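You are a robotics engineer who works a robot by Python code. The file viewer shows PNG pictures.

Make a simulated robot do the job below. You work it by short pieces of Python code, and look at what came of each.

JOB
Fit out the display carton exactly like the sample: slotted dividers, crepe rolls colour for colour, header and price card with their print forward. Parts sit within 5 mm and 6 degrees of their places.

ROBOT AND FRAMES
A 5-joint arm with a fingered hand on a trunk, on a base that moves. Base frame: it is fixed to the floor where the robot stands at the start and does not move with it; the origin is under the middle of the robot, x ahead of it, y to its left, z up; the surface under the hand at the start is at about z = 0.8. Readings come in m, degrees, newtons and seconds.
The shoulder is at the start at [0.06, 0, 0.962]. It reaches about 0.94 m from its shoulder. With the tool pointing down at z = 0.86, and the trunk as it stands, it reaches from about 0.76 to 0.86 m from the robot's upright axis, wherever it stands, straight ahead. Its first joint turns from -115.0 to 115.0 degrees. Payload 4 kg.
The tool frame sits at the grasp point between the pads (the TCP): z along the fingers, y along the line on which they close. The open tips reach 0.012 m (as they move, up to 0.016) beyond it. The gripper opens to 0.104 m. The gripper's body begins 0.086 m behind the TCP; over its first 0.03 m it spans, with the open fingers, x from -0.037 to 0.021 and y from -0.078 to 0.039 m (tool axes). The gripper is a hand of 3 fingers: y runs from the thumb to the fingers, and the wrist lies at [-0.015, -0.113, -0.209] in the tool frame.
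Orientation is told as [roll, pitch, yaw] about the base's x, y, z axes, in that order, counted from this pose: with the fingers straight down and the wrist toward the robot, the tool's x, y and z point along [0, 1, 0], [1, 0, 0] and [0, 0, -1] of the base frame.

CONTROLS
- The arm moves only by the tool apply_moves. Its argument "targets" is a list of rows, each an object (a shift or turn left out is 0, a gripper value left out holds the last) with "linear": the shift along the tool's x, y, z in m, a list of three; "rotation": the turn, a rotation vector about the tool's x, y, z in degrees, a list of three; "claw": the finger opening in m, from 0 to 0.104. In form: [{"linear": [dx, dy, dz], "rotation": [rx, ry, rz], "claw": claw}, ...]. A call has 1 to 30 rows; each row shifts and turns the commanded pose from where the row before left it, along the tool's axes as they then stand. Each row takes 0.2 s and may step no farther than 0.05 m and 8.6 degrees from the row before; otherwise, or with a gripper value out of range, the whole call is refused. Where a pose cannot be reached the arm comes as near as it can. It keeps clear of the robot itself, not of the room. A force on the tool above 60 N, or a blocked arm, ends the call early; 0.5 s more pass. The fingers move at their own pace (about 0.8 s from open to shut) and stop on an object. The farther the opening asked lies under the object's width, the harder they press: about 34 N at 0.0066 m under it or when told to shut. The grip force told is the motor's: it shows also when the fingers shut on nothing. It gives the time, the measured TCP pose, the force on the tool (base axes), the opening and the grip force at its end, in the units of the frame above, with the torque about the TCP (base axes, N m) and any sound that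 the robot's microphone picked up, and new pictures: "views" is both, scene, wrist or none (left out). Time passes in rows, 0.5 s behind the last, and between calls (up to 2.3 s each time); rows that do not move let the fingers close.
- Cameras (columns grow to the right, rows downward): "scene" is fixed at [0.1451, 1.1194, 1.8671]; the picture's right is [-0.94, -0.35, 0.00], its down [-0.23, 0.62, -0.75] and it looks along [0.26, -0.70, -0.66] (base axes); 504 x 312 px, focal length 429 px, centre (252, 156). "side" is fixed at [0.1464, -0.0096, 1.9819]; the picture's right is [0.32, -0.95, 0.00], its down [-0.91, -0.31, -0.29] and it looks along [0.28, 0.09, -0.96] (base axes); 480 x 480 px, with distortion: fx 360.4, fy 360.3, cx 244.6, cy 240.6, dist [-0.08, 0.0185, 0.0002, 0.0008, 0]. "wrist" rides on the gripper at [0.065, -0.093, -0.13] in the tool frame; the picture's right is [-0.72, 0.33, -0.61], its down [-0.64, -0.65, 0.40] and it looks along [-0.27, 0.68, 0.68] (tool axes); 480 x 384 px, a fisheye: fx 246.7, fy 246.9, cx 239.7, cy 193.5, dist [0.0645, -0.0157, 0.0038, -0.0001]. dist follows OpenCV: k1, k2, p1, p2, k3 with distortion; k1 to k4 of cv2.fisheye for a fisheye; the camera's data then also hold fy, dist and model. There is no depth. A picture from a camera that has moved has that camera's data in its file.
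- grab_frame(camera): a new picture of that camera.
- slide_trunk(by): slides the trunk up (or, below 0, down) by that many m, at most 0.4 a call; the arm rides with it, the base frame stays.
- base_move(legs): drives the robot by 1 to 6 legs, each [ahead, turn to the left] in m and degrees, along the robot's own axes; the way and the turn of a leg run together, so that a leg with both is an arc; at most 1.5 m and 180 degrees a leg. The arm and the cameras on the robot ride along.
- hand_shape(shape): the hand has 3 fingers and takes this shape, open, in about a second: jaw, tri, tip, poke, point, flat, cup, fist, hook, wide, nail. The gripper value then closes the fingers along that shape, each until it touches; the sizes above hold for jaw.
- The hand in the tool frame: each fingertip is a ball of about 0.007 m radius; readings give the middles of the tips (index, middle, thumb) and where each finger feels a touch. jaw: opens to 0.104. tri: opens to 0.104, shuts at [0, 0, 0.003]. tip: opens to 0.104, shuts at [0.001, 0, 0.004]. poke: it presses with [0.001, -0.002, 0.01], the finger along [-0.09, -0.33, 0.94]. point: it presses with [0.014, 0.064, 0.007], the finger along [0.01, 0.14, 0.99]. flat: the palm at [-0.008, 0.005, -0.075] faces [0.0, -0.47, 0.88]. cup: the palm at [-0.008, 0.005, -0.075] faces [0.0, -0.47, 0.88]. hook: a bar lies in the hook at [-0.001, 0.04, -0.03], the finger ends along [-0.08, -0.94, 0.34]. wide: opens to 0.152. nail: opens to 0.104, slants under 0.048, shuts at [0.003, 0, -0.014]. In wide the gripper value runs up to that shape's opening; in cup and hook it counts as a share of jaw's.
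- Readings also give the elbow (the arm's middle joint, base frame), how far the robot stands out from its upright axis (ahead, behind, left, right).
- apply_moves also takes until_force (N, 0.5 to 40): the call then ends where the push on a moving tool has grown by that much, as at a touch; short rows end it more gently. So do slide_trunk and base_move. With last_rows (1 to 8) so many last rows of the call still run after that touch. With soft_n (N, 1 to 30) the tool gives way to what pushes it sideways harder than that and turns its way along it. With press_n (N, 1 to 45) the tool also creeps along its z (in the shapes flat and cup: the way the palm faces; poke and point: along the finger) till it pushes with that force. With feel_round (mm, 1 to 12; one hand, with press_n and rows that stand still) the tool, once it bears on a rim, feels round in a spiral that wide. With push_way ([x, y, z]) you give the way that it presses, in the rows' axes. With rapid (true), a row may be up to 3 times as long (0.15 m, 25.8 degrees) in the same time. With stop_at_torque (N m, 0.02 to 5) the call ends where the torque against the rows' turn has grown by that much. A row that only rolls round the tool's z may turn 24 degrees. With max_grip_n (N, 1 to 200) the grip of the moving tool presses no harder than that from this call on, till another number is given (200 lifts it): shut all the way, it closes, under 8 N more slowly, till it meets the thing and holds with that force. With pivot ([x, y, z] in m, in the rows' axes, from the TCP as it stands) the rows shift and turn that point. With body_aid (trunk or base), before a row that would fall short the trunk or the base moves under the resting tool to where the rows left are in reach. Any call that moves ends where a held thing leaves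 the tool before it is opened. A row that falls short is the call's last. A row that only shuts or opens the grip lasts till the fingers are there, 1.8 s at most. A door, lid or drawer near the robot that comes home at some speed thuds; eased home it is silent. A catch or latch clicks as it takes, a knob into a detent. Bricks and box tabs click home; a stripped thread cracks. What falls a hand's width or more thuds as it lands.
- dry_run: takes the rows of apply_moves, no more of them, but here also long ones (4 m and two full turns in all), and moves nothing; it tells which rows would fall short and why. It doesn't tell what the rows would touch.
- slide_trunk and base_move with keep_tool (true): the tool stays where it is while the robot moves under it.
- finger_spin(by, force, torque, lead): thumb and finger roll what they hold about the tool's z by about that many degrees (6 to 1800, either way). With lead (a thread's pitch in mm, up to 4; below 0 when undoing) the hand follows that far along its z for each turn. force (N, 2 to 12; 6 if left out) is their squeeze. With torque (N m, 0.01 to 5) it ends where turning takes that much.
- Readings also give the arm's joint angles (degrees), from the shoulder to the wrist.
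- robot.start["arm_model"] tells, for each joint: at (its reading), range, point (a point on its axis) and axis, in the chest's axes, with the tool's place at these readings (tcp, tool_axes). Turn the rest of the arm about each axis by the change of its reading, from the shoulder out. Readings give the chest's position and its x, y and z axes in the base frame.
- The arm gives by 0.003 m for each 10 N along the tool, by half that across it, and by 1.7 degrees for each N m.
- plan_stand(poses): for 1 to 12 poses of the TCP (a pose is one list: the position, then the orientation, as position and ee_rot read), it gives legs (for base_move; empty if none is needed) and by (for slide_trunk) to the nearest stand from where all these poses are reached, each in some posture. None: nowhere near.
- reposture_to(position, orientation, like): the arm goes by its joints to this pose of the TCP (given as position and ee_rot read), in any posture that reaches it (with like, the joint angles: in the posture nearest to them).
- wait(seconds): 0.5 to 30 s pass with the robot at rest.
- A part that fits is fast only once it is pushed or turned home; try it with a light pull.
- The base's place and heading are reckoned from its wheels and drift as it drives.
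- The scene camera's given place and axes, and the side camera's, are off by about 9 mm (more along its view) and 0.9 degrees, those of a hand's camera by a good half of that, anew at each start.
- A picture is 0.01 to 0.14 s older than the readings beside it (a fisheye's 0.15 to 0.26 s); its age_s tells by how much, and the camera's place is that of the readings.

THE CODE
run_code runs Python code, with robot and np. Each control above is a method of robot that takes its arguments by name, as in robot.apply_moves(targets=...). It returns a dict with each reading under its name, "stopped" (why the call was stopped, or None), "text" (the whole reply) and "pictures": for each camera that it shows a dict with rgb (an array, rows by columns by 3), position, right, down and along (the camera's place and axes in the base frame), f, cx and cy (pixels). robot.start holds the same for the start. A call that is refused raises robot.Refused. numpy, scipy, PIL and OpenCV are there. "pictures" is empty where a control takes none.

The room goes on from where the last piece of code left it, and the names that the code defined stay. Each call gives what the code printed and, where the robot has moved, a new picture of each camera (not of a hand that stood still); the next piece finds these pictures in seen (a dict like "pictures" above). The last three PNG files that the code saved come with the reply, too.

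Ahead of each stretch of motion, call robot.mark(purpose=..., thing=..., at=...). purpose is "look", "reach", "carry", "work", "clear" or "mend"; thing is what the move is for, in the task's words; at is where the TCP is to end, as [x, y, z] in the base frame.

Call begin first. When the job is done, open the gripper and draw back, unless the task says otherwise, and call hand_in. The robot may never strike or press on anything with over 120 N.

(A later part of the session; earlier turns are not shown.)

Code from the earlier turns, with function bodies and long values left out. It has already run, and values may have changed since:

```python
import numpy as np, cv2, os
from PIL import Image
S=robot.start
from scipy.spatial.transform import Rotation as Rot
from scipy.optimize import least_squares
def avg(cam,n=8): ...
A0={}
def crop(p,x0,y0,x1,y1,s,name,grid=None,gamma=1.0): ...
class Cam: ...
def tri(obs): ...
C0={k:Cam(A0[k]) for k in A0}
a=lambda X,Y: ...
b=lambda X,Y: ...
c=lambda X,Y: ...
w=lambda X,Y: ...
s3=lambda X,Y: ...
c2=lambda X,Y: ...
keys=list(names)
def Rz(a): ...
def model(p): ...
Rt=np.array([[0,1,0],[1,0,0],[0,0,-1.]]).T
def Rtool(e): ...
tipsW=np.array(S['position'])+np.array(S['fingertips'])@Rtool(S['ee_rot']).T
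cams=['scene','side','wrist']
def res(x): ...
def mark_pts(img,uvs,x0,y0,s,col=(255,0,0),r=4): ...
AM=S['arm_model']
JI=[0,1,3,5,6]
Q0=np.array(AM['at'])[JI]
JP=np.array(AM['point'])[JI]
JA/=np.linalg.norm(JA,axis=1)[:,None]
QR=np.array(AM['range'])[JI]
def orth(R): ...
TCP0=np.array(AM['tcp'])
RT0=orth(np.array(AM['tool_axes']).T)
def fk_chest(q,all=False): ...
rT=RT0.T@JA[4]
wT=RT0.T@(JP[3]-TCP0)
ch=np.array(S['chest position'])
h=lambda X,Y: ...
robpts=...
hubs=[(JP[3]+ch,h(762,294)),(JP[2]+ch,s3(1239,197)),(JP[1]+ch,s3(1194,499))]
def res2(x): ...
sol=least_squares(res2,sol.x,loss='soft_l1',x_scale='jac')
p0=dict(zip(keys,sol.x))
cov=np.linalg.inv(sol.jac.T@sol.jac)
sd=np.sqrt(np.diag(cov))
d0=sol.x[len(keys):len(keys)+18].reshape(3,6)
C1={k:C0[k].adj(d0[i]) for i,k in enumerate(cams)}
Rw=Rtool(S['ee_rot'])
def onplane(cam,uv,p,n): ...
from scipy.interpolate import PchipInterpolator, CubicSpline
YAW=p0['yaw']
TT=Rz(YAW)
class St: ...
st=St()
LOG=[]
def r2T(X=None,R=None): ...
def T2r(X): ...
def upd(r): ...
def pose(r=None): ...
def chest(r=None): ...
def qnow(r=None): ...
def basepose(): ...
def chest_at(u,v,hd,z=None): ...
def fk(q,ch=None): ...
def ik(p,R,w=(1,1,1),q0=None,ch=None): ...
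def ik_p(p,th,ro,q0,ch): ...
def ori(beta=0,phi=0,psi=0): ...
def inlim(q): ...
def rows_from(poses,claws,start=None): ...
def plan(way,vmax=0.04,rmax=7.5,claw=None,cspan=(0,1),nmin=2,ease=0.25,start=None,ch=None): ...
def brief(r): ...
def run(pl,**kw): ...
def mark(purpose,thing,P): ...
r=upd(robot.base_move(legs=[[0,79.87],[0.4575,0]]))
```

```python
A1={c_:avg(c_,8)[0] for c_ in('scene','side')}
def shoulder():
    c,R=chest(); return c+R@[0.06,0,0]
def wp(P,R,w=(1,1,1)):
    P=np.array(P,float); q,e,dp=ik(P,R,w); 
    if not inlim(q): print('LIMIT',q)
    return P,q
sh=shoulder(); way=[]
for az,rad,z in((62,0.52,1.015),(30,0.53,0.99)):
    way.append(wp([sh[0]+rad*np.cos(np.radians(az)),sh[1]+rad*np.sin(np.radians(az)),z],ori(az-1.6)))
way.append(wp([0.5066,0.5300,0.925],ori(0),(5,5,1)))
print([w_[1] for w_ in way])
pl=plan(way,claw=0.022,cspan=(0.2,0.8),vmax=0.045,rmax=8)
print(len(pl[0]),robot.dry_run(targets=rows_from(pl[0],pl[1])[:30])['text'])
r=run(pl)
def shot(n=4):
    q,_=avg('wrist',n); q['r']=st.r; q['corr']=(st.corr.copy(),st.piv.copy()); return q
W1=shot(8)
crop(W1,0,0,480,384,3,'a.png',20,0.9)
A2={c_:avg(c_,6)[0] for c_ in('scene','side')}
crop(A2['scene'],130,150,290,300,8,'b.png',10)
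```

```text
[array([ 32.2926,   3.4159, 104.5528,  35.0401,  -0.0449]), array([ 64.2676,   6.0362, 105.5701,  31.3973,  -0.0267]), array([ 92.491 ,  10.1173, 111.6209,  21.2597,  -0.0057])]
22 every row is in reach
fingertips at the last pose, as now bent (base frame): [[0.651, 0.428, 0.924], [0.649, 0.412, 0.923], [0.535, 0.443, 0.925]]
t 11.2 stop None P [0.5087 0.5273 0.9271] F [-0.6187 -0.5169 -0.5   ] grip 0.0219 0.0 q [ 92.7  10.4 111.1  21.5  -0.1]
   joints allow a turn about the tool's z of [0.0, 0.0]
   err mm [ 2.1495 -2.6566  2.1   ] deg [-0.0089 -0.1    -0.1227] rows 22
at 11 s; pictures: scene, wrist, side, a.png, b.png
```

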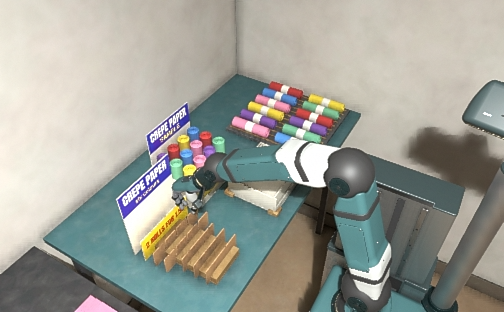

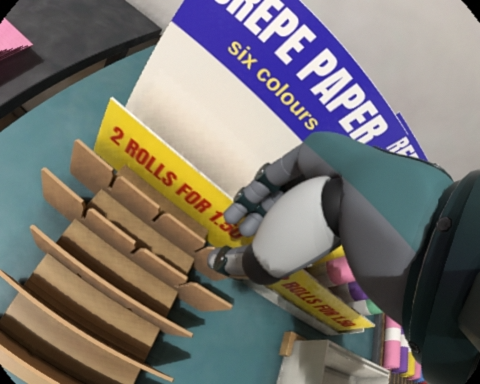

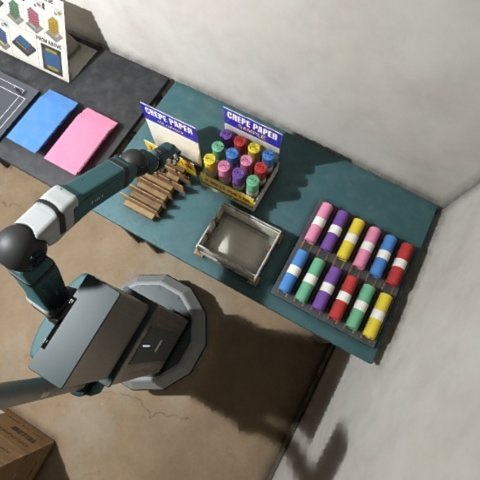

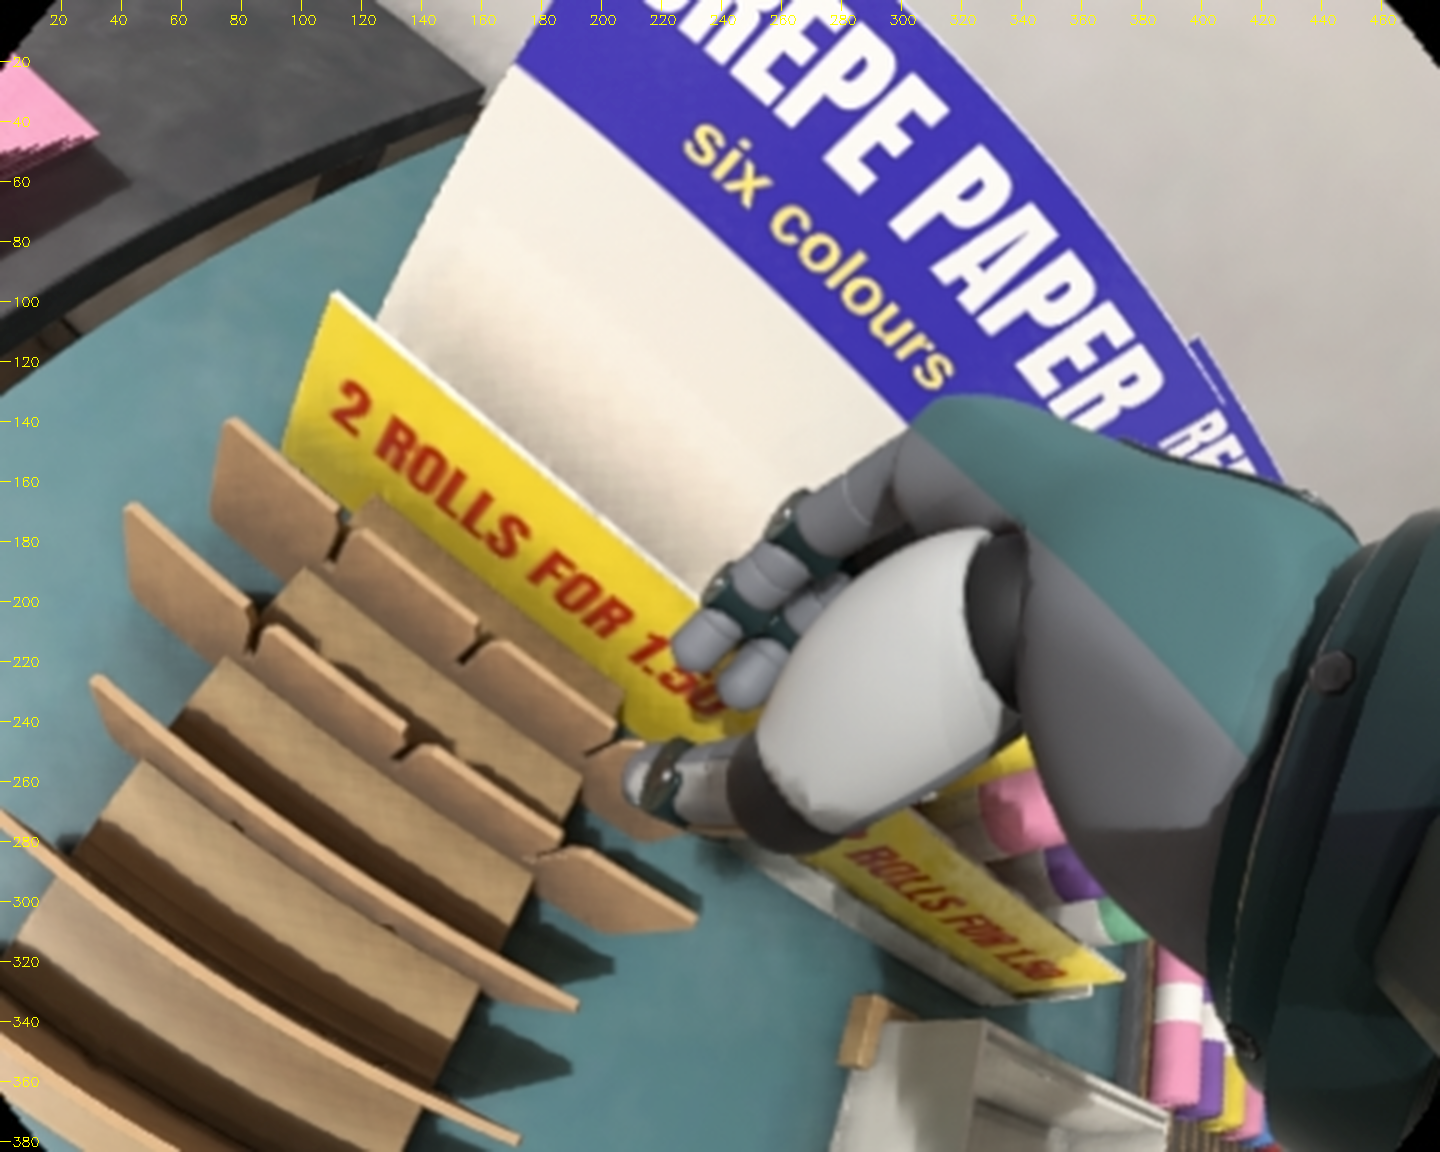

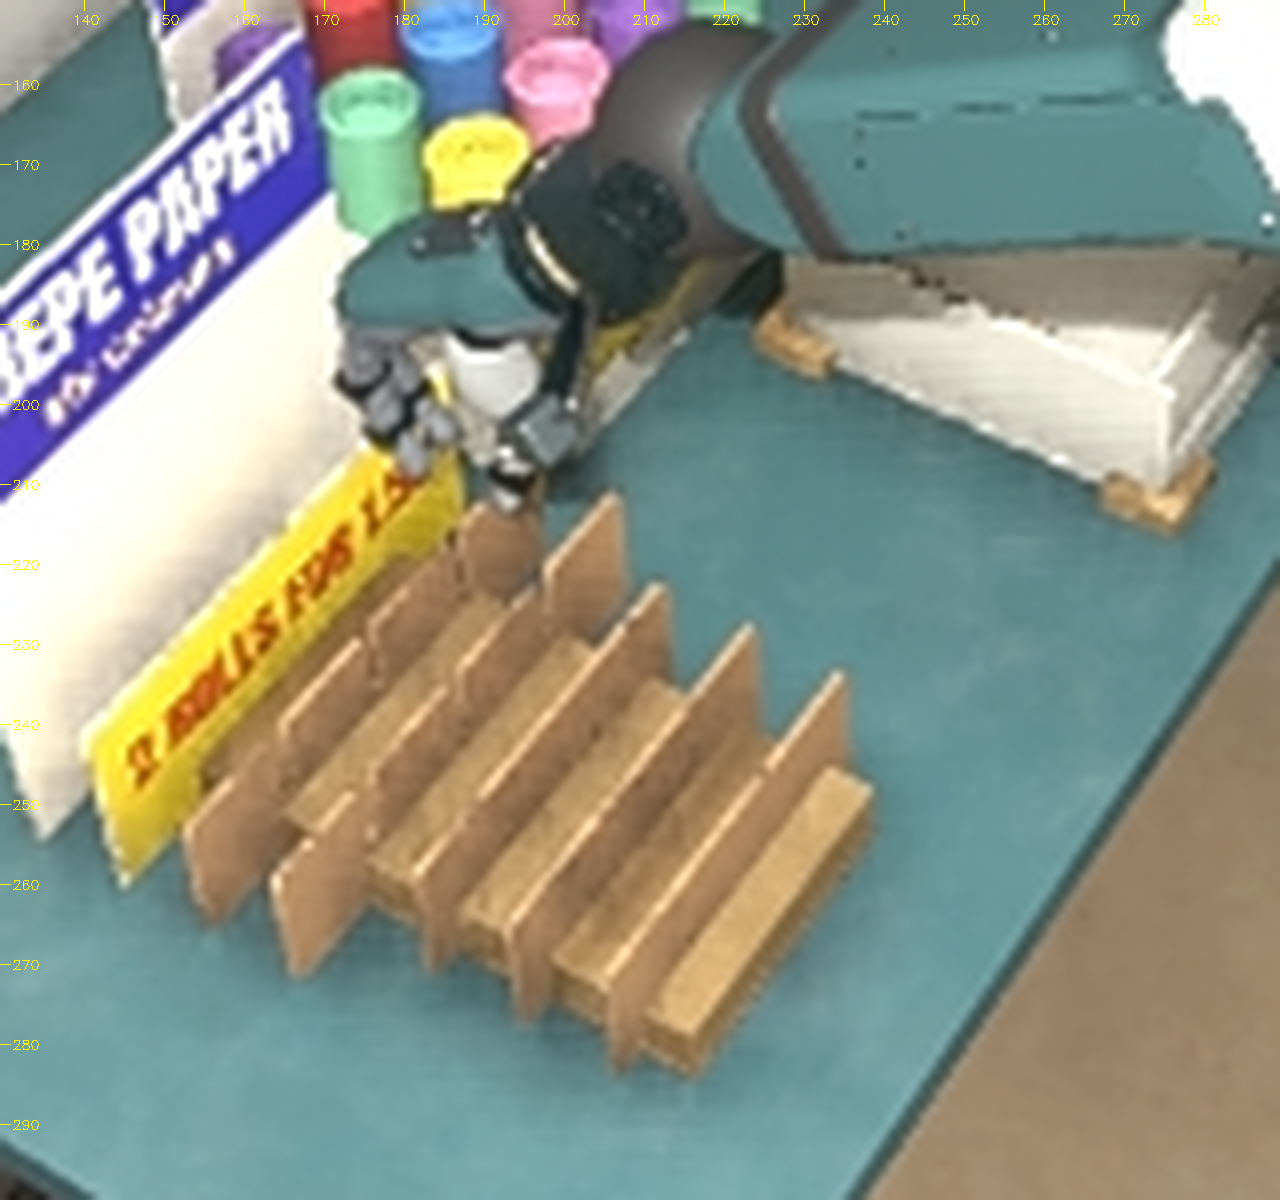

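```python
print(st.r['fingertips'])
crop(W1,20,125,170,270,9,'a.png',10,0.9)
crop(W1,120,200,270,345,9,'b.png',10,0.9)
crop(A1['side'],185,190,295,295,12,'c.png',10,0.9)
```

```text
[[0.0058, 0.0184, 0.0041], [-0.0116, 0.0176, 0.0045], [0.0, -0.0195, 0.004]]
at 11 s; pictures: a.png, b.png, c.png
```

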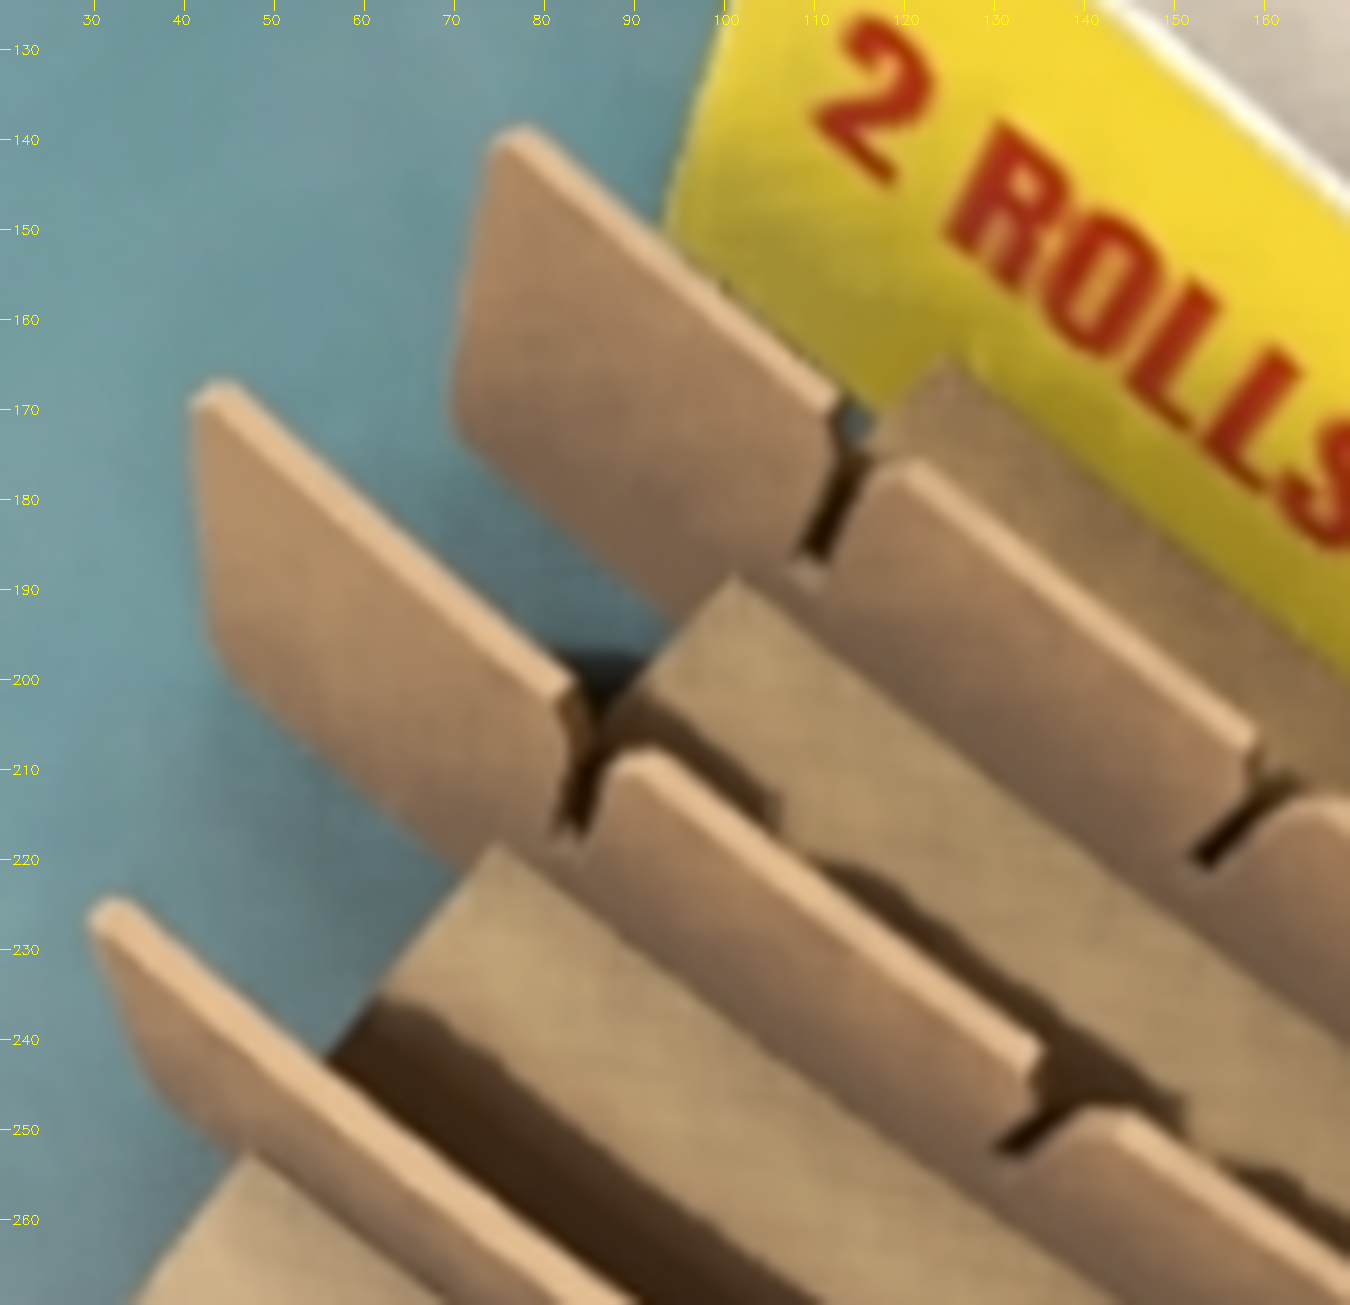

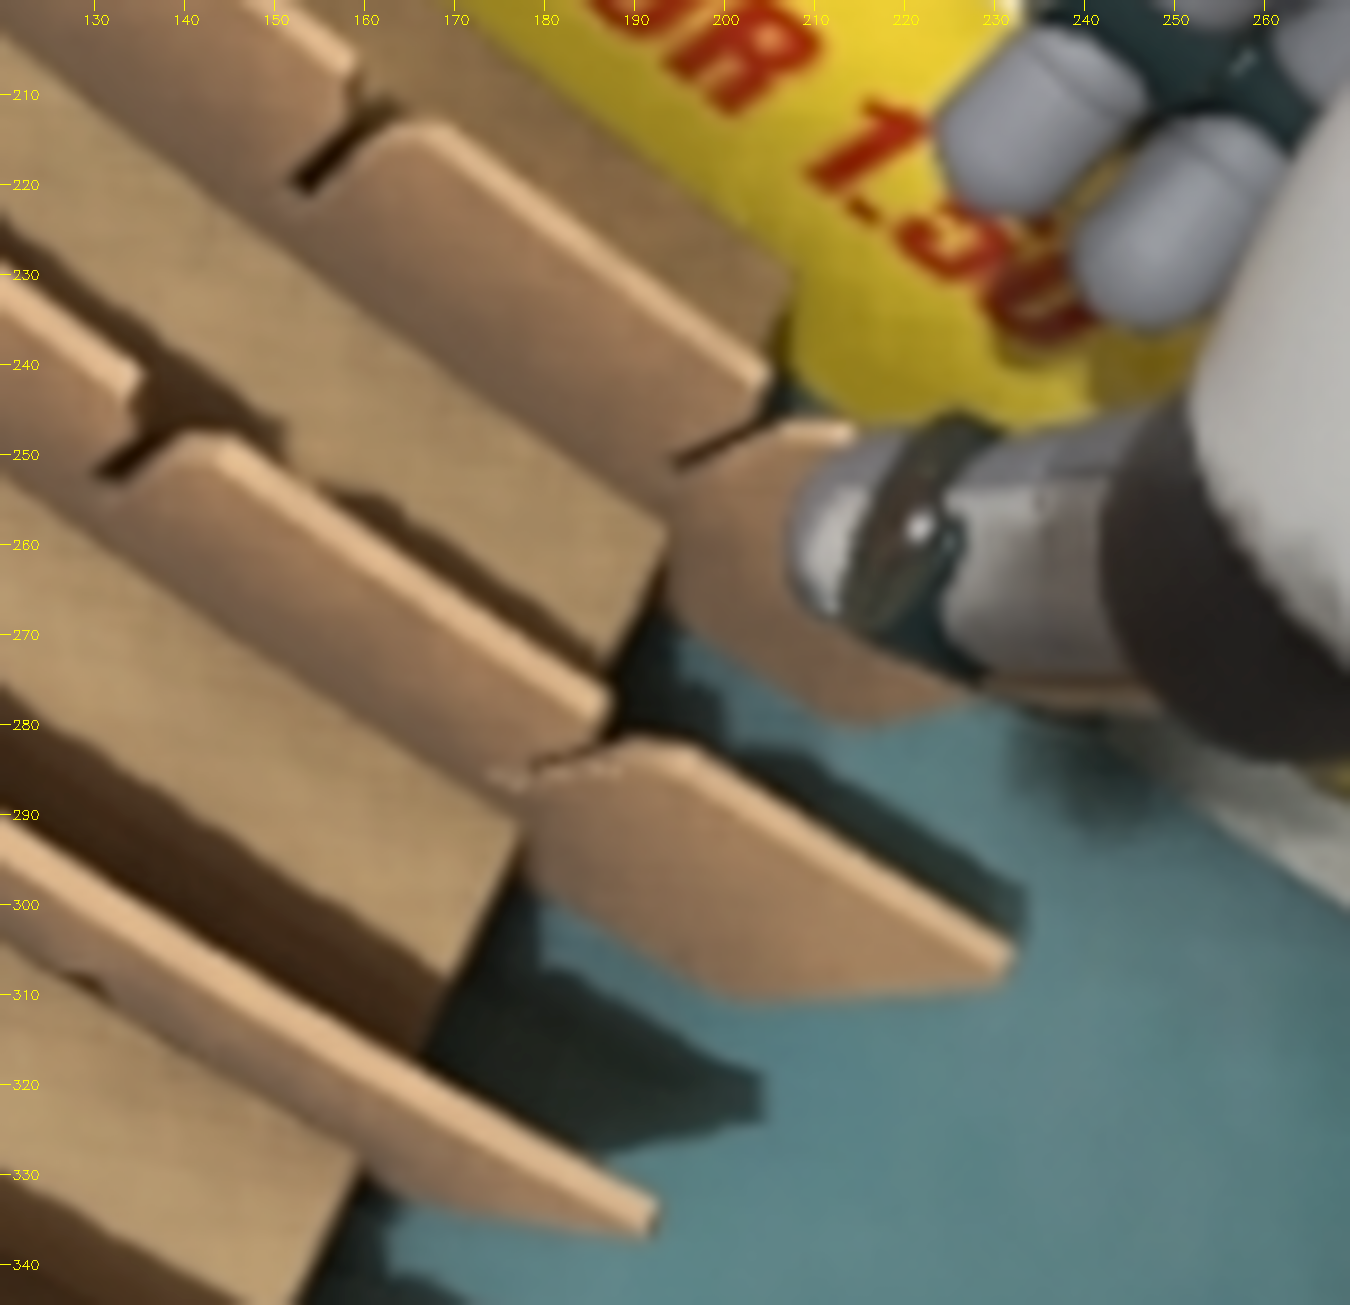

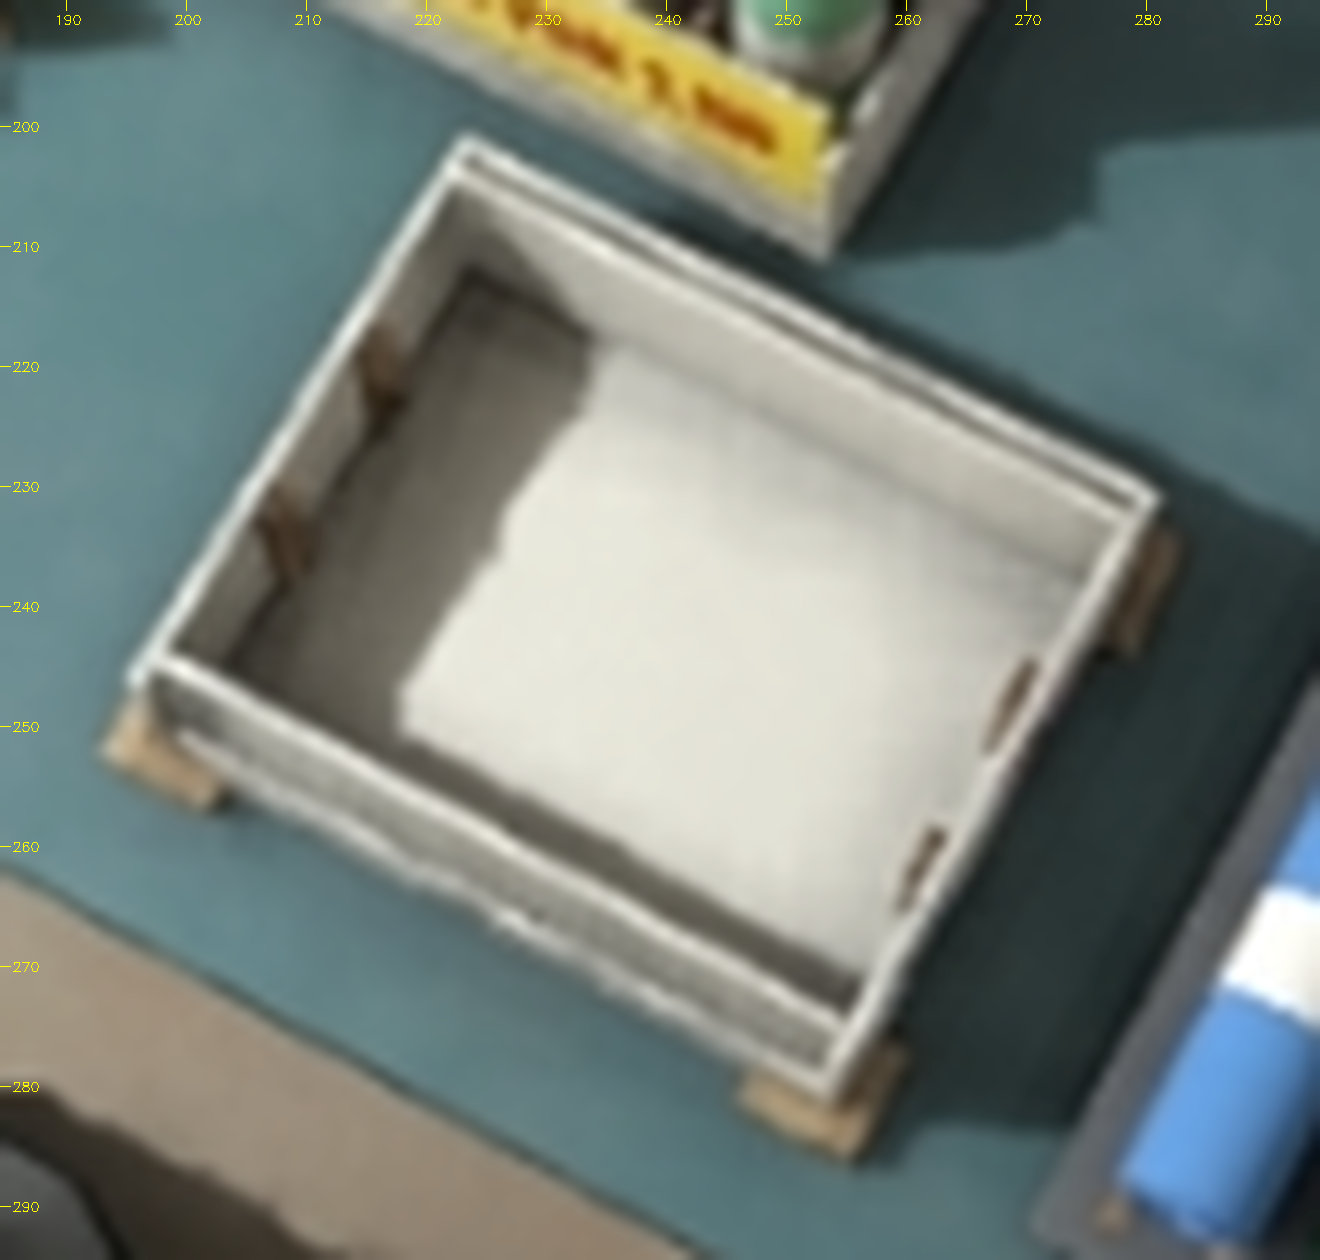

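```python
from scipy.special import erf
from scipy.ndimage import map_coordinates
import copy, time
def prism(poly,a0,a1,axis=0):
    p=np.array(poly,float); n=len(p); V=np.zeros((2*n,3)); o=[i for i in range(3) if i!=axis]
    V[:n,axis]=a0; V[n:,axis]=a1; V[:n,o]=p; V[n:,o]=p; return V
def box(x0,x1,y0,y1,z0,z1): return prism([(y0,z0),(y1,z0),(y1,z1),(y0,z1)],x0,x1)
def comb(L,H,t,cs,ws,dep,cw,cd,up=True):
    out=[[(-L/2,0),(L/2,0),(L/2,H-dep),(-L/2,H-dep)]]; b=[-L/2]+list(cs)+[L/2]
    for i in range(len(b)-1):
        l=b[i]+(ws/2 if i else 0); r=b[i+1]-(ws/2 if i<len(b)-2 else 0); p=[(l,H-dep),(r,H-dep)]
        p+=[(r,H-cd),(r-cw,H)] if i<len(b)-2 else [(r,H)]
        p+=[(l+cw,H),(l,H-cd)] if i else [(l,H)]
        out.append(p)
    if not up: out=[[(y,H-z) for y,z in p] for p in out]
    return [prism(p,-t/2,t/2) for p in out]
def sh_long(P): return comb(P['ll'],P['dh'],P['dt'],[-P['pit'],0,P['pit']],P['ws'],P['sdep'],P['chw'],P['chd'])
def sh_short(P): return comb(P['sl'],P['dh'],P['dt'],[-P['pit']/2,P['pit']/2],P['ws'],P['sdep'],P['chw'],P['chd'],False)
def sh_price(P): return [box(-P['ct']/2,P['ct']/2,-P['hw']/2,P['hw']/2,0,P['ph'])]
def sh_hdr(P): return [box(-P['ct']/2,P['ct']/2,-P['hw']/2,P['hw']/2,0,P['hh']-P['hb'])]
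def sh_band(P): return [box(-P['ct']/2,P['ct']/2,-P['hw']/2,P['hw']/2,P['hh']-P['hb'],P['hh'])]
def sh_carton(P):
    a,b,t,H,g,gf=P['iu']/2,P['iv']/2,P['wt'],P['ch'],P['gap'],P['gapf']
    return [box(-a-2*t-gf,a+2*t+g,b,b+t,0,H),box(-a-2*t-gf,a+2*t+g,-b-t,-b,0,H),box(a,a+t,-b,b,0,H),box(a+t+g,a+2*t+g,-b,b,0,H),
            box(-a-t,-a,-b,b,0,H),box(-a-2*t-gf,-a-t-gf,-b,b,0,P['lip']),box(-a-t-gf,a+t+g,-b,b,0,P['fl'])]
def sh_ribs(P):
    o=[];b=P['iv']/2;g=P['rg']/2;w=P['rw'];H=P['rh']
    for s in(1,-1):
        for c_ in(-P['pit']/2,P['pit']/2):
            for k in(1,-1):
                o.append(prism([(c_+k*g,P['fl']),(c_+k*(g+w),P['fl']),(c_+k*(g+w),H),(c_+k*(g+w*0.85),H),(c_+k*g,H-P['rc'])],s*b,s*(b-P['rd']),1))
    return o
def sh_rack(P):
    o=[];g=P['kg']/2;p=P['rp'];l=P['kl']/2;H=P['kh']
    o.append(box(-g-P['k0'],-g,-l,l,0,H))
    for i in range(4): o.append(box(i*p+g,(i+1)*p-g,-l,l,0,H))
    o.append(box(4*p+g,5*p-g,-l,l,0,H)); o.append(box(5*p+g,P['hu0']-g,-l,l,0,H))
    return o
ANG=np.arange(16)*np.pi/8
def sh_roll(P): return [prism(np.c_[np.cos(ANG),np.sin(ANG)]*P['rr'],0,P['rl'],2)]
def put(pcs,R,t): return [V@R.T+t for V in pcs]
def rv(*a): return Rot.from_rotvec(np.radians(a)).as_matrix()
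def pose6(P,n): return rv(P.get(n+'.a',0),P.get(n+'.b',0),P.get(n+'.c',0)),np.array([P.get(n+'.x',0),P.get(n+'.y',0),P.get(n+'.z',0)])
def d6(P,n): return np.r_[[P.get(n+k,0) for k in('.x','.y','.z')],np.radians([P.get(n+k,0) for k in('.a','.b','.c')])]
def f_carton(P): return Rz(P['cyaw']),np.array([P['cu'],P['cv'],P['zt']])
def f_sample(P): return Rz(P['syaw']),np.array([P['su'],P['sv'],P['zt']])
def f_rack(P): return Rz(P['ryaw']),np.array([P['r0'],P['rv'],P['zt']])
def mul(A,B): return A[0]@B[0],A[0]@B[1]+A[1]
def inv(A): return A[0].T,-A[0].T@A[1]
I3=np.eye(3)
RIDX=dict(S1=0,S2=1,S3=2,L1=3,L2=4,PR=5,HD=6)
def f_inrack(P,n):
    u=P['hu0'] if n=='HD' else RIDX[n]*P['rp']
    return mul(mul(f_rack(P),(I3,np.array([u,0,0.]))),pose6(P,'rk'+n))
def part(P,n,F,e=True):
    if n=='HD': return [(n,put(sh_hdr(P),*F),e),(n+'b',put(sh_band(P),*F),e)]
    return [(n,put({'S':sh_short,'L':sh_long,'P':sh_price}[n[0]](P),*F),e)]
def o_rack(P,left):
    o=[('rack',put(sh_rack(P),*f_rack(P)),True)]
    for n in left: o+=part(P,n,f_inrack(P,n))
    return o
def o_carton(P):
    F=f_carton(P); return [('carton',put(sh_carton(P),*F),True),('ribs',put(sh_ribs(P),*F),True)]
def o_sample(P):
    F=f_sample(P); o=[('smp',put(sh_carton(P),*F),True)]; R0=sh_roll(P)
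    o+=part(P,'PR',mul(F,(I3,np.array([-P['iu']/2-P['wt']-P['gapf']/2,0,P['pz']]))));o[-1]=('sPR',)+o[-1][1:]
    h_=part(P,'HD',mul(F,(I3,np.array([P['iu']/2+P['wt']+P['gap']/2,0,P['fl']]))));o+=[('s'+x[0],)+x[1:] for x in h_]
    for i in(-1,0,1):
        for j in(-1.5,-.5,.5,1.5): o.append(('sr%g%g'%(i,j),put(R0,*mul(F,(I3,np.array([i*P['pit'],j*P['pit'],P['fl']])))),False))
    return o
def planes(V):
    n=len(V)//2; c=V.mean(0); ax=V[n]-V[0]; N=np.vstack([np.cross(np.roll(V[:n],-1,0)-V[:n],ax),ax,-ax]); N/=np.linalg.norm(N,axis=1)[:,None]+1e-15
    Q=np.vstack([V[:n],V[n],V[0]]); s=np.sign(((Q-c)*N).sum(1)); N*=s[:,None]; return N,(N*Q).sum(1)
def cast(c,D,objs):
    tb=np.full(len(D),np.inf); ID=np.zeros(len(D),int); ids={}
    for name,pcs,e in objs:
        for V in pcs:
            m=V.mean(0)-c; rad=np.linalg.norm(V-V.mean(0),axis=1).max(); pr=D@m; k=np.nonzero((m@m-pr**2<rad**2)&(pr>-rad))[0]
            if not len(k): continue
            N,d=planes(V); den=D[k]@N.T; t=(d-N@c)/np.where(np.abs(den)<1e-12,1e-12,den)
            tin=np.where(den<0,t,-np.inf); f=tin.argmax(1); t0=tin.max(1); t1=np.where(den>=0,t,np.inf).min(1)
            ok=(t0<=t1)&(t0>0)&(t0<tb[k]-1e-7)
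            fid=np.array([ids.setdefault((name,)+(tuple(np.round(n_*4).astype(int)) if len(V)<30 else (round(abs(n_@N[-1])),)),len(ids)+1) for n_ in N])
            tb[k[ok]]=t0[ok]; ID[k[ok]]=fid[f[ok]]
    return tb,ID
def allV(objs): return np.vstack([V for _,pcs,e in objs for V in pcs])
def samples(cam,objs,shape,mask,step=4,only=None):
    I=[];J=[];own=[];off=0
    for name,pcs,e in objs:
        for V in pcs:
            n=len(V)//2
            if e and (only is None or name in only):
                for i in range(n):
                    for a_,b_ in((i,(i+1)%n),(n+i,n+(i+1)%n),(i,n+i)): I.append(off+a_);J.append(off+b_);own.append(name)
            off+=len(V)
    V=allV(objs);I=np.array(I);J=np.array(J);own=np.array(own)
    L=np.linalg.norm(cam.proj(V[I])-cam.proj(V[J]),axis=1); L=np.minimum(L,700); n=np.where(L>4.5,np.maximum(1,((L-3)/step).astype(int)),0)
    e=np.repeat(np.arange(len(I)),n); k=np.concatenate([np.arange(x) for x in n]); f=(1.5+(k+0.5)/n[e]*(L[e]-3))/L[e]
    i,j,own=I[e],J[e],own[e]; X=V[i]+(V[j]-V[i])*f[:,None]; uv=cam.proj(X)
    dist=np.linalg.norm(X-cam.c,axis=1); cs=(X-cam.c)@cam.R[:,2]/dist
    ok=(uv[:,0]>4)&(uv[:,0]<shape[1]-4)&(uv[:,1]>4)&(uv[:,1]<shape[0]-4)&(cs>0.3)
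    if mask is not None: ok[ok]=mask[uv[ok,1].astype(int),uv[ok,0].astype(int)]==0
    i,j,f,X,uv,dist,own=[a_[ok] for a_ in(i,j,f,X,uv,dist,own)]
    tb,_=cast(cam.c,(X-cam.c)/dist[:,None],objs); ok=tb>dist-0.0004
    i,j,f,X,uv,own=[a_[ok] for a_ in(i,j,f,X,uv,own)]
    t=cam.proj(X+(V[j]-V[i])*1e-3)-uv; t/=np.linalg.norm(t,axis=1)[:,None]; nr=np.c_[-t[:,1],t[:,0]]
    pr=np.r_[uv+0.3*nr,uv-0.3*nr]; _,ID=cast(cam.c,cam.ray(pr),objs); ok=ID[:len(uv)]!=ID[len(uv):]
    return [a_[ok] for a_ in(i,j,f,uv,nr,own)]
def measure(view,P,rng=3,only=None):
    cam=view['cam'](P); objs=view['objs'](P); img=view['img']; sig=view.get('sig',0.85); W=view.get('W',4.0)
    i,j,f,uv,nr,own=samples(cam,objs,img.shape,view.get('mask'),view.get('step',4),only or view.get('only'))
    n=len(uv); sf=np.arange(-W-2,W+2.01,0.125); _,ID=cast(cam.c,cam.ray((uv[:,None]+sf[None,:,None]*nr[:,None]).reshape(-1,2)),objs); ID=ID.reshape(n,-1)
    s=np.arange(-W,W+.01,0.5); ds=np.arange(-rng,rng+.01,0.25); sa=np.arange(-W-rng,W+rng+.01,0.25); tg=np.c_[nr[:,1],-nr[:,0]]
    prof=np.zeros((n,len(sa),3))
    for o in(-1.2,0,1.2):
        q=uv[:,None]+sa[None,:,None]*nr[:,None]+o*tg[:,None]-0.5
        for c_ in range(3): prof[:,:,c_]+=map_coordinates(img[:,:,c_],[q[...,1],q[...,0]],order=1,mode='nearest')/3
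    idx=np.arange(len(ds))[:,None]+2*np.arange(len(s))[None]; dl=np.zeros(n); wt=np.zeros(n)
    for k in range(n):
        b=(sf[1:]+sf[:-1])[ID[k,1:]!=ID[k,:-1]]/2; b=b[np.abs(b)<W+1]
        if len(b)==0 or len(b)>5: continue
        b=b-b[np.abs(b).argmin()]
        B=np.c_[np.ones(len(s)),0.5*erf((s[:,None]-b)/(sig*1.414))]
        Y=prof[k][idx]; lam=np.eye(B.shape[1])*0.004; lam[0,0]=0; H=np.linalg.solve(B.T@B+lam,B.T); A=np.einsum('bs,dsc->dbc',H,Y)
        E=((Y-np.einsum('sb,dbc->dsc',B,A))**2).sum((1,2))+0.004*(A[:,1:]**2).sum((1,2)); var=((Y-Y.mean(1,keepdims=True))**2).sum((1,2))
        sc=(E+len(s)*6)/(var+len(s)*6)+0.02*(ds/max(rng,1))**2; m=sc.argmin()
        if m==0 or m==len(ds)-1: continue
        cu=sc[m-1]-2*sc[m]+sc[m+1]; amp=np.linalg.norm(A[m,1+np.abs(b).argmin()])
        if amp<12 or sc[m]>0.25: continue
        dl[k]=ds[m]+0.25*0.5*(sc[m-1]-sc[m+1])/max(cu,1e-9); wt[k]=1/np.sqrt(0.3**2+2.0*sc[m]+(6/amp)**2)
    ok=wt>0
    return dict(i=i[ok],j=j[ok],f=f[ok],uv=(uv+dl[:,None]*nr)[ok],nr=nr[ok],w=wt[ok]*view.get('w',1),own=own[ok],n=n)
def vres(view,m,P):
    V=allV(view['objs'](P)); X=V[m['i']]+(V[m['j']]-V[m['i']])*m['f'][:,None]
    return ((view['cam'](P).proj(X)-m['uv'])*m['nr']).sum(1)
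class Spy(dict):
    def __getitem__(s,k): s.used.add(k); return dict.__getitem__(s,k)
    def get(s,k,d=None): s.used.add(k); return dict.get(s,k,d)
def fit(views,P,pri,rngs=(4,2.5,1.5),extra=None,its=2,verbose=True):
    """pri: name -> (mean,sigma)"""
    P=dict(P); ks=list(pri)
    for k in ks: P.setdefault(k,pri[k][0])
    mu=np.array([pri[k][0] for k in ks]); sg=np.array([pri[k][1] for k in ks]); used=[]
    for v in views:
        sp=Spy(P); sp.used=set(); v['objs'](sp); v['cam'](sp); used.append(sp.used)
    for rng in rngs:
        M=[measure(v,P,rng) for v in views]
        for it in range(its):
            x=np.array([P[k] for k in ks]); H=np.eye(len(ks)); g=(x-mu)/sg
            blocks=[((lambda Q,v=v,m=m:vres(v,m,Q)*m['w']),u_,True) for v,m,u_ in zip(views,M,used) if len(m['w'])]
            if extra: blocks.append((extra,set(ks),False))
            for fn,u_,rob in blocks:
                r=fn(P); Jm=np.zeros((len(r),len(ks)))
                for a_,k in enumerate(ks):
                    if k in u_:
                        Q=dict(P); Q[k]+=sg[a_]*1e-3; Jm[:,a_]=(fn(Q)-r)*1e3
                w_=1/(1+(r/max(1.2,rng*0.7))**2) if rob else 1/np.sqrt(1+(r/2)**2)
                H+=Jm.T@(Jm*w_[:,None]); g+=Jm.T@(r*w_)
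            x=x-np.linalg.solve(H,g)*sg; P.update(zip(ks,map(float,x)))
    sd=dict(zip(ks,np.sqrt(np.diag(np.linalg.inv(H)))*sg))
    for v,m in zip(views,M):
        v['m']=m
        if verbose and len(m['w']): print(v.get('name'),'n',len(m['w']),'/',m['n'],'med|r|',round(float(np.median(np.abs(vres(v,m,P)))),2))
    return P,sd
def show(P,sd,ks=None):
    print(', '.join('%s %.4f(%.4f)'%(k,P[k],sd[k]) for k in (ks or sd)))
def overlay(view,P,x0,y0,x1,y1,s,name,gamma=0.9):
    im=crop(np.clip(view['img'],0,255).astype(np.uint8),x0,y0,x1,y1,s,None,20,gamma)
    i,j,f,uv,nr,own=samples(view['cam'](P),view['objs'](P),view['img'].shape,view.get('mask'),max(1.0,7/s))
    for u,v in uv: cv2.circle(im,(int(round((u-x0)*s*4-2)),int(round((v-y0)*s*4-2))),4,(255,0,0),-1,cv2.LINE_AA,2)
    if name: Image.fromarray(im).save(name)
    return im
# cameras in the table frame
WC=Cam(A0['wrist']); WC.R=orth(np.array([[-0.7187,0.3292,-0.6125],[-0.6425,-0.6513,0.4037],[-0.266,0.6837,0.6796]]).T)
est=[]
for q_,r_ in((A0['wrist'],S),(W1,W1['r'])):
    Rw=Rtool(r_['ee_rot']); c_=Cam(q_); est.append((Rw.T@(c_.c-r_['position']),Rw.T@c_.R)); print(est[-1][0],np.degrees(Rot.from_matrix(WC.R.T@est[-1][1]).as_rotvec()))
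WC.c=np.array([0.065,-0.093,-0.13])
def polymask(polys,shape=(384,480),grow=3):
    m=np.zeros(shape,np.uint8)
    for p in polys: cv2.fillPoly(m,[np.array(p,np.int32)],1)
    if shape==(384,480):
        yy,xx=np.mgrid[:384,:480]; m[np.hypot(xx-240,yy-192)>272]=1
    return cv2.dilate(m,np.ones((2*grow+1,2*grow+1),np.uint8))
BODY=[(300,142),(312,130),(380,143),(452,180),(480,168),(480,384),(422,384),(402,325),(365,295),(340,243),(338,175)]
MOPEN=polymask([BODY,[(302,142),(272,153),(240,178),(243,190),(256,203),(268,202),(248,245),(215,275),(182,308),(183,325),(230,317),(245,293),(275,288),(342,243),(340,175)]])
MSHUT=polymask([BODY,[(302,142),(265,162),(236,188),(220,215),(218,235),(208,250),(206,265),(228,278),(268,286),(300,268),(342,236),(340,175)]])
def drift(P,sn,piv):
    R=Rz(P.get(sn+'.c',0)); return R,piv-R@piv+np.array([P.get(sn+'.x',0),P.get(sn+'.y',0),P.get(sn+'.z',0)])
def wview(q,name,sn,objs,mask=None):
    """sn names the stand whose odometry drift applies"""
    r=q['r']; c_=Cam(q); R=TT.T@Rtool(r['ee_rot']); p=TT.T@np.array(r['position']); piv=TT.T@np.array(r['chest position']); piv[2]=0
    piv=PIV.setdefault(sn,piv)
    def tool(P): return mul(mul(drift(P,sn,piv),(R,p)),pose6(P,name))
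    def cam(P):
        o=WC.adj(d6(P,'wc')); F=tool(P); o.c=F[0]@o.c+F[1]; o.R=F[0]@o.R; o.f=WC.f*(1+P.get('wf',0)); o.fy=WC.fy*(1+P.get('wf',0)); o.cx=WC.cx+P.get('wcx',0); o.cy=WC.cy+P.get('wcy',0); return o
    v=dict(name=name,img=q['f32'],cam=cam,tool=tool,mask=MSHUT if mask is None else mask,r=r,sn=sn)
    v['objs']=lambda P:objs(P,tool(P)); return v
PIV={}
def fview(q,cn,name,objs,mask=None):
    c0=C0[cn].copy(); c0.c=TT.T@c0.c; c0.R=TT.T@c0.R
    return dict(name=name,img=q['f32'],cam=lambda P:c0.adj(d6(P,cn)),objs=objs,mask=mask,sig=0.6 if cn=='scene' else 0.75,W=3.0,step=3)
def pri6(n,st_,sr,P=None): return {n+k:((P or {}).get(n+k,0.0),s) for k,s in zip(('.x','.y','.z','.a','.b','.c'),list(np.broadcast_to(st_,3))+list(np.broadcast_to(sr,3))) if s>0}
PM=dict(zt=p0['zt'],ll=0.204,sl=0.148,dh=0.0705,dt=0.003,pit=0.053,ws=0.0045,sdep=0.036,chw=0.002,chd=0.006,ct=0.003,hw=0.2065,ph=0.0984,hh=0.2508,hb=0.07,
 iu=0.156,iv=0.211,wt=0.003,ch=0.0745,gap=0.005,gapf=0.005,lip=0.03,fl=0.003,pz=0.003,rg=0.005,rw=0.004,rh=0.07,rc=0.008,rd=0.005,
 kg=0.005,rp=0.0403,kl=0.11,kh=0.03,k0=0.02,hu0=0.2463,r0=p0['r0'],rv=p0['rv'],ryaw=0.03,cu=p0['cu'],cv=p0['cv'],cyaw=0.05,su=p0['su'],sv=p0['sv'],syaw=0.,rr=0.02,rl=0.155)
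for i,k in enumerate(['scene','side','wc']):
    for kk,x in zip(('.x','.y','.z','.a','.b','.c'),np.r_[d0[i,:3],np.degrees(d0[i,3:])]): PM[k+kk]=float(x)
ALL=list(RIDX)
A0['wrist']['r']=S
full=lambda P,F=None:o_rack(P,ALL)+o_carton(P)+o_sample(P)
V0=wview(A0['wrist'],'v0','st0',full,MOPEN); V1=wview(W1,'v1','st1',full)
FS=fview(A1['scene'],'scene','scene',full); FD=fview(A1['side'],'side','side',full)
t0=time.time()
overlay(V0,PM,0,0,300,384,3,'a.png'); overlay(V1,PM,0,0,480,384,3,'b.png'); overlay(FS,PM,110,95,320,295,6,'c.png'); print(time.time()-t0)
```

```text
[ 0.0643 -0.093  -0.1293] [-0.0001  0.0001  0.0004]
[ 0.0664 -0.0937 -0.1288] [-0.2117  0.0245  0.0376]
3.187434434890747
at 11 s; pictures: a.png, b.png, c.png
```

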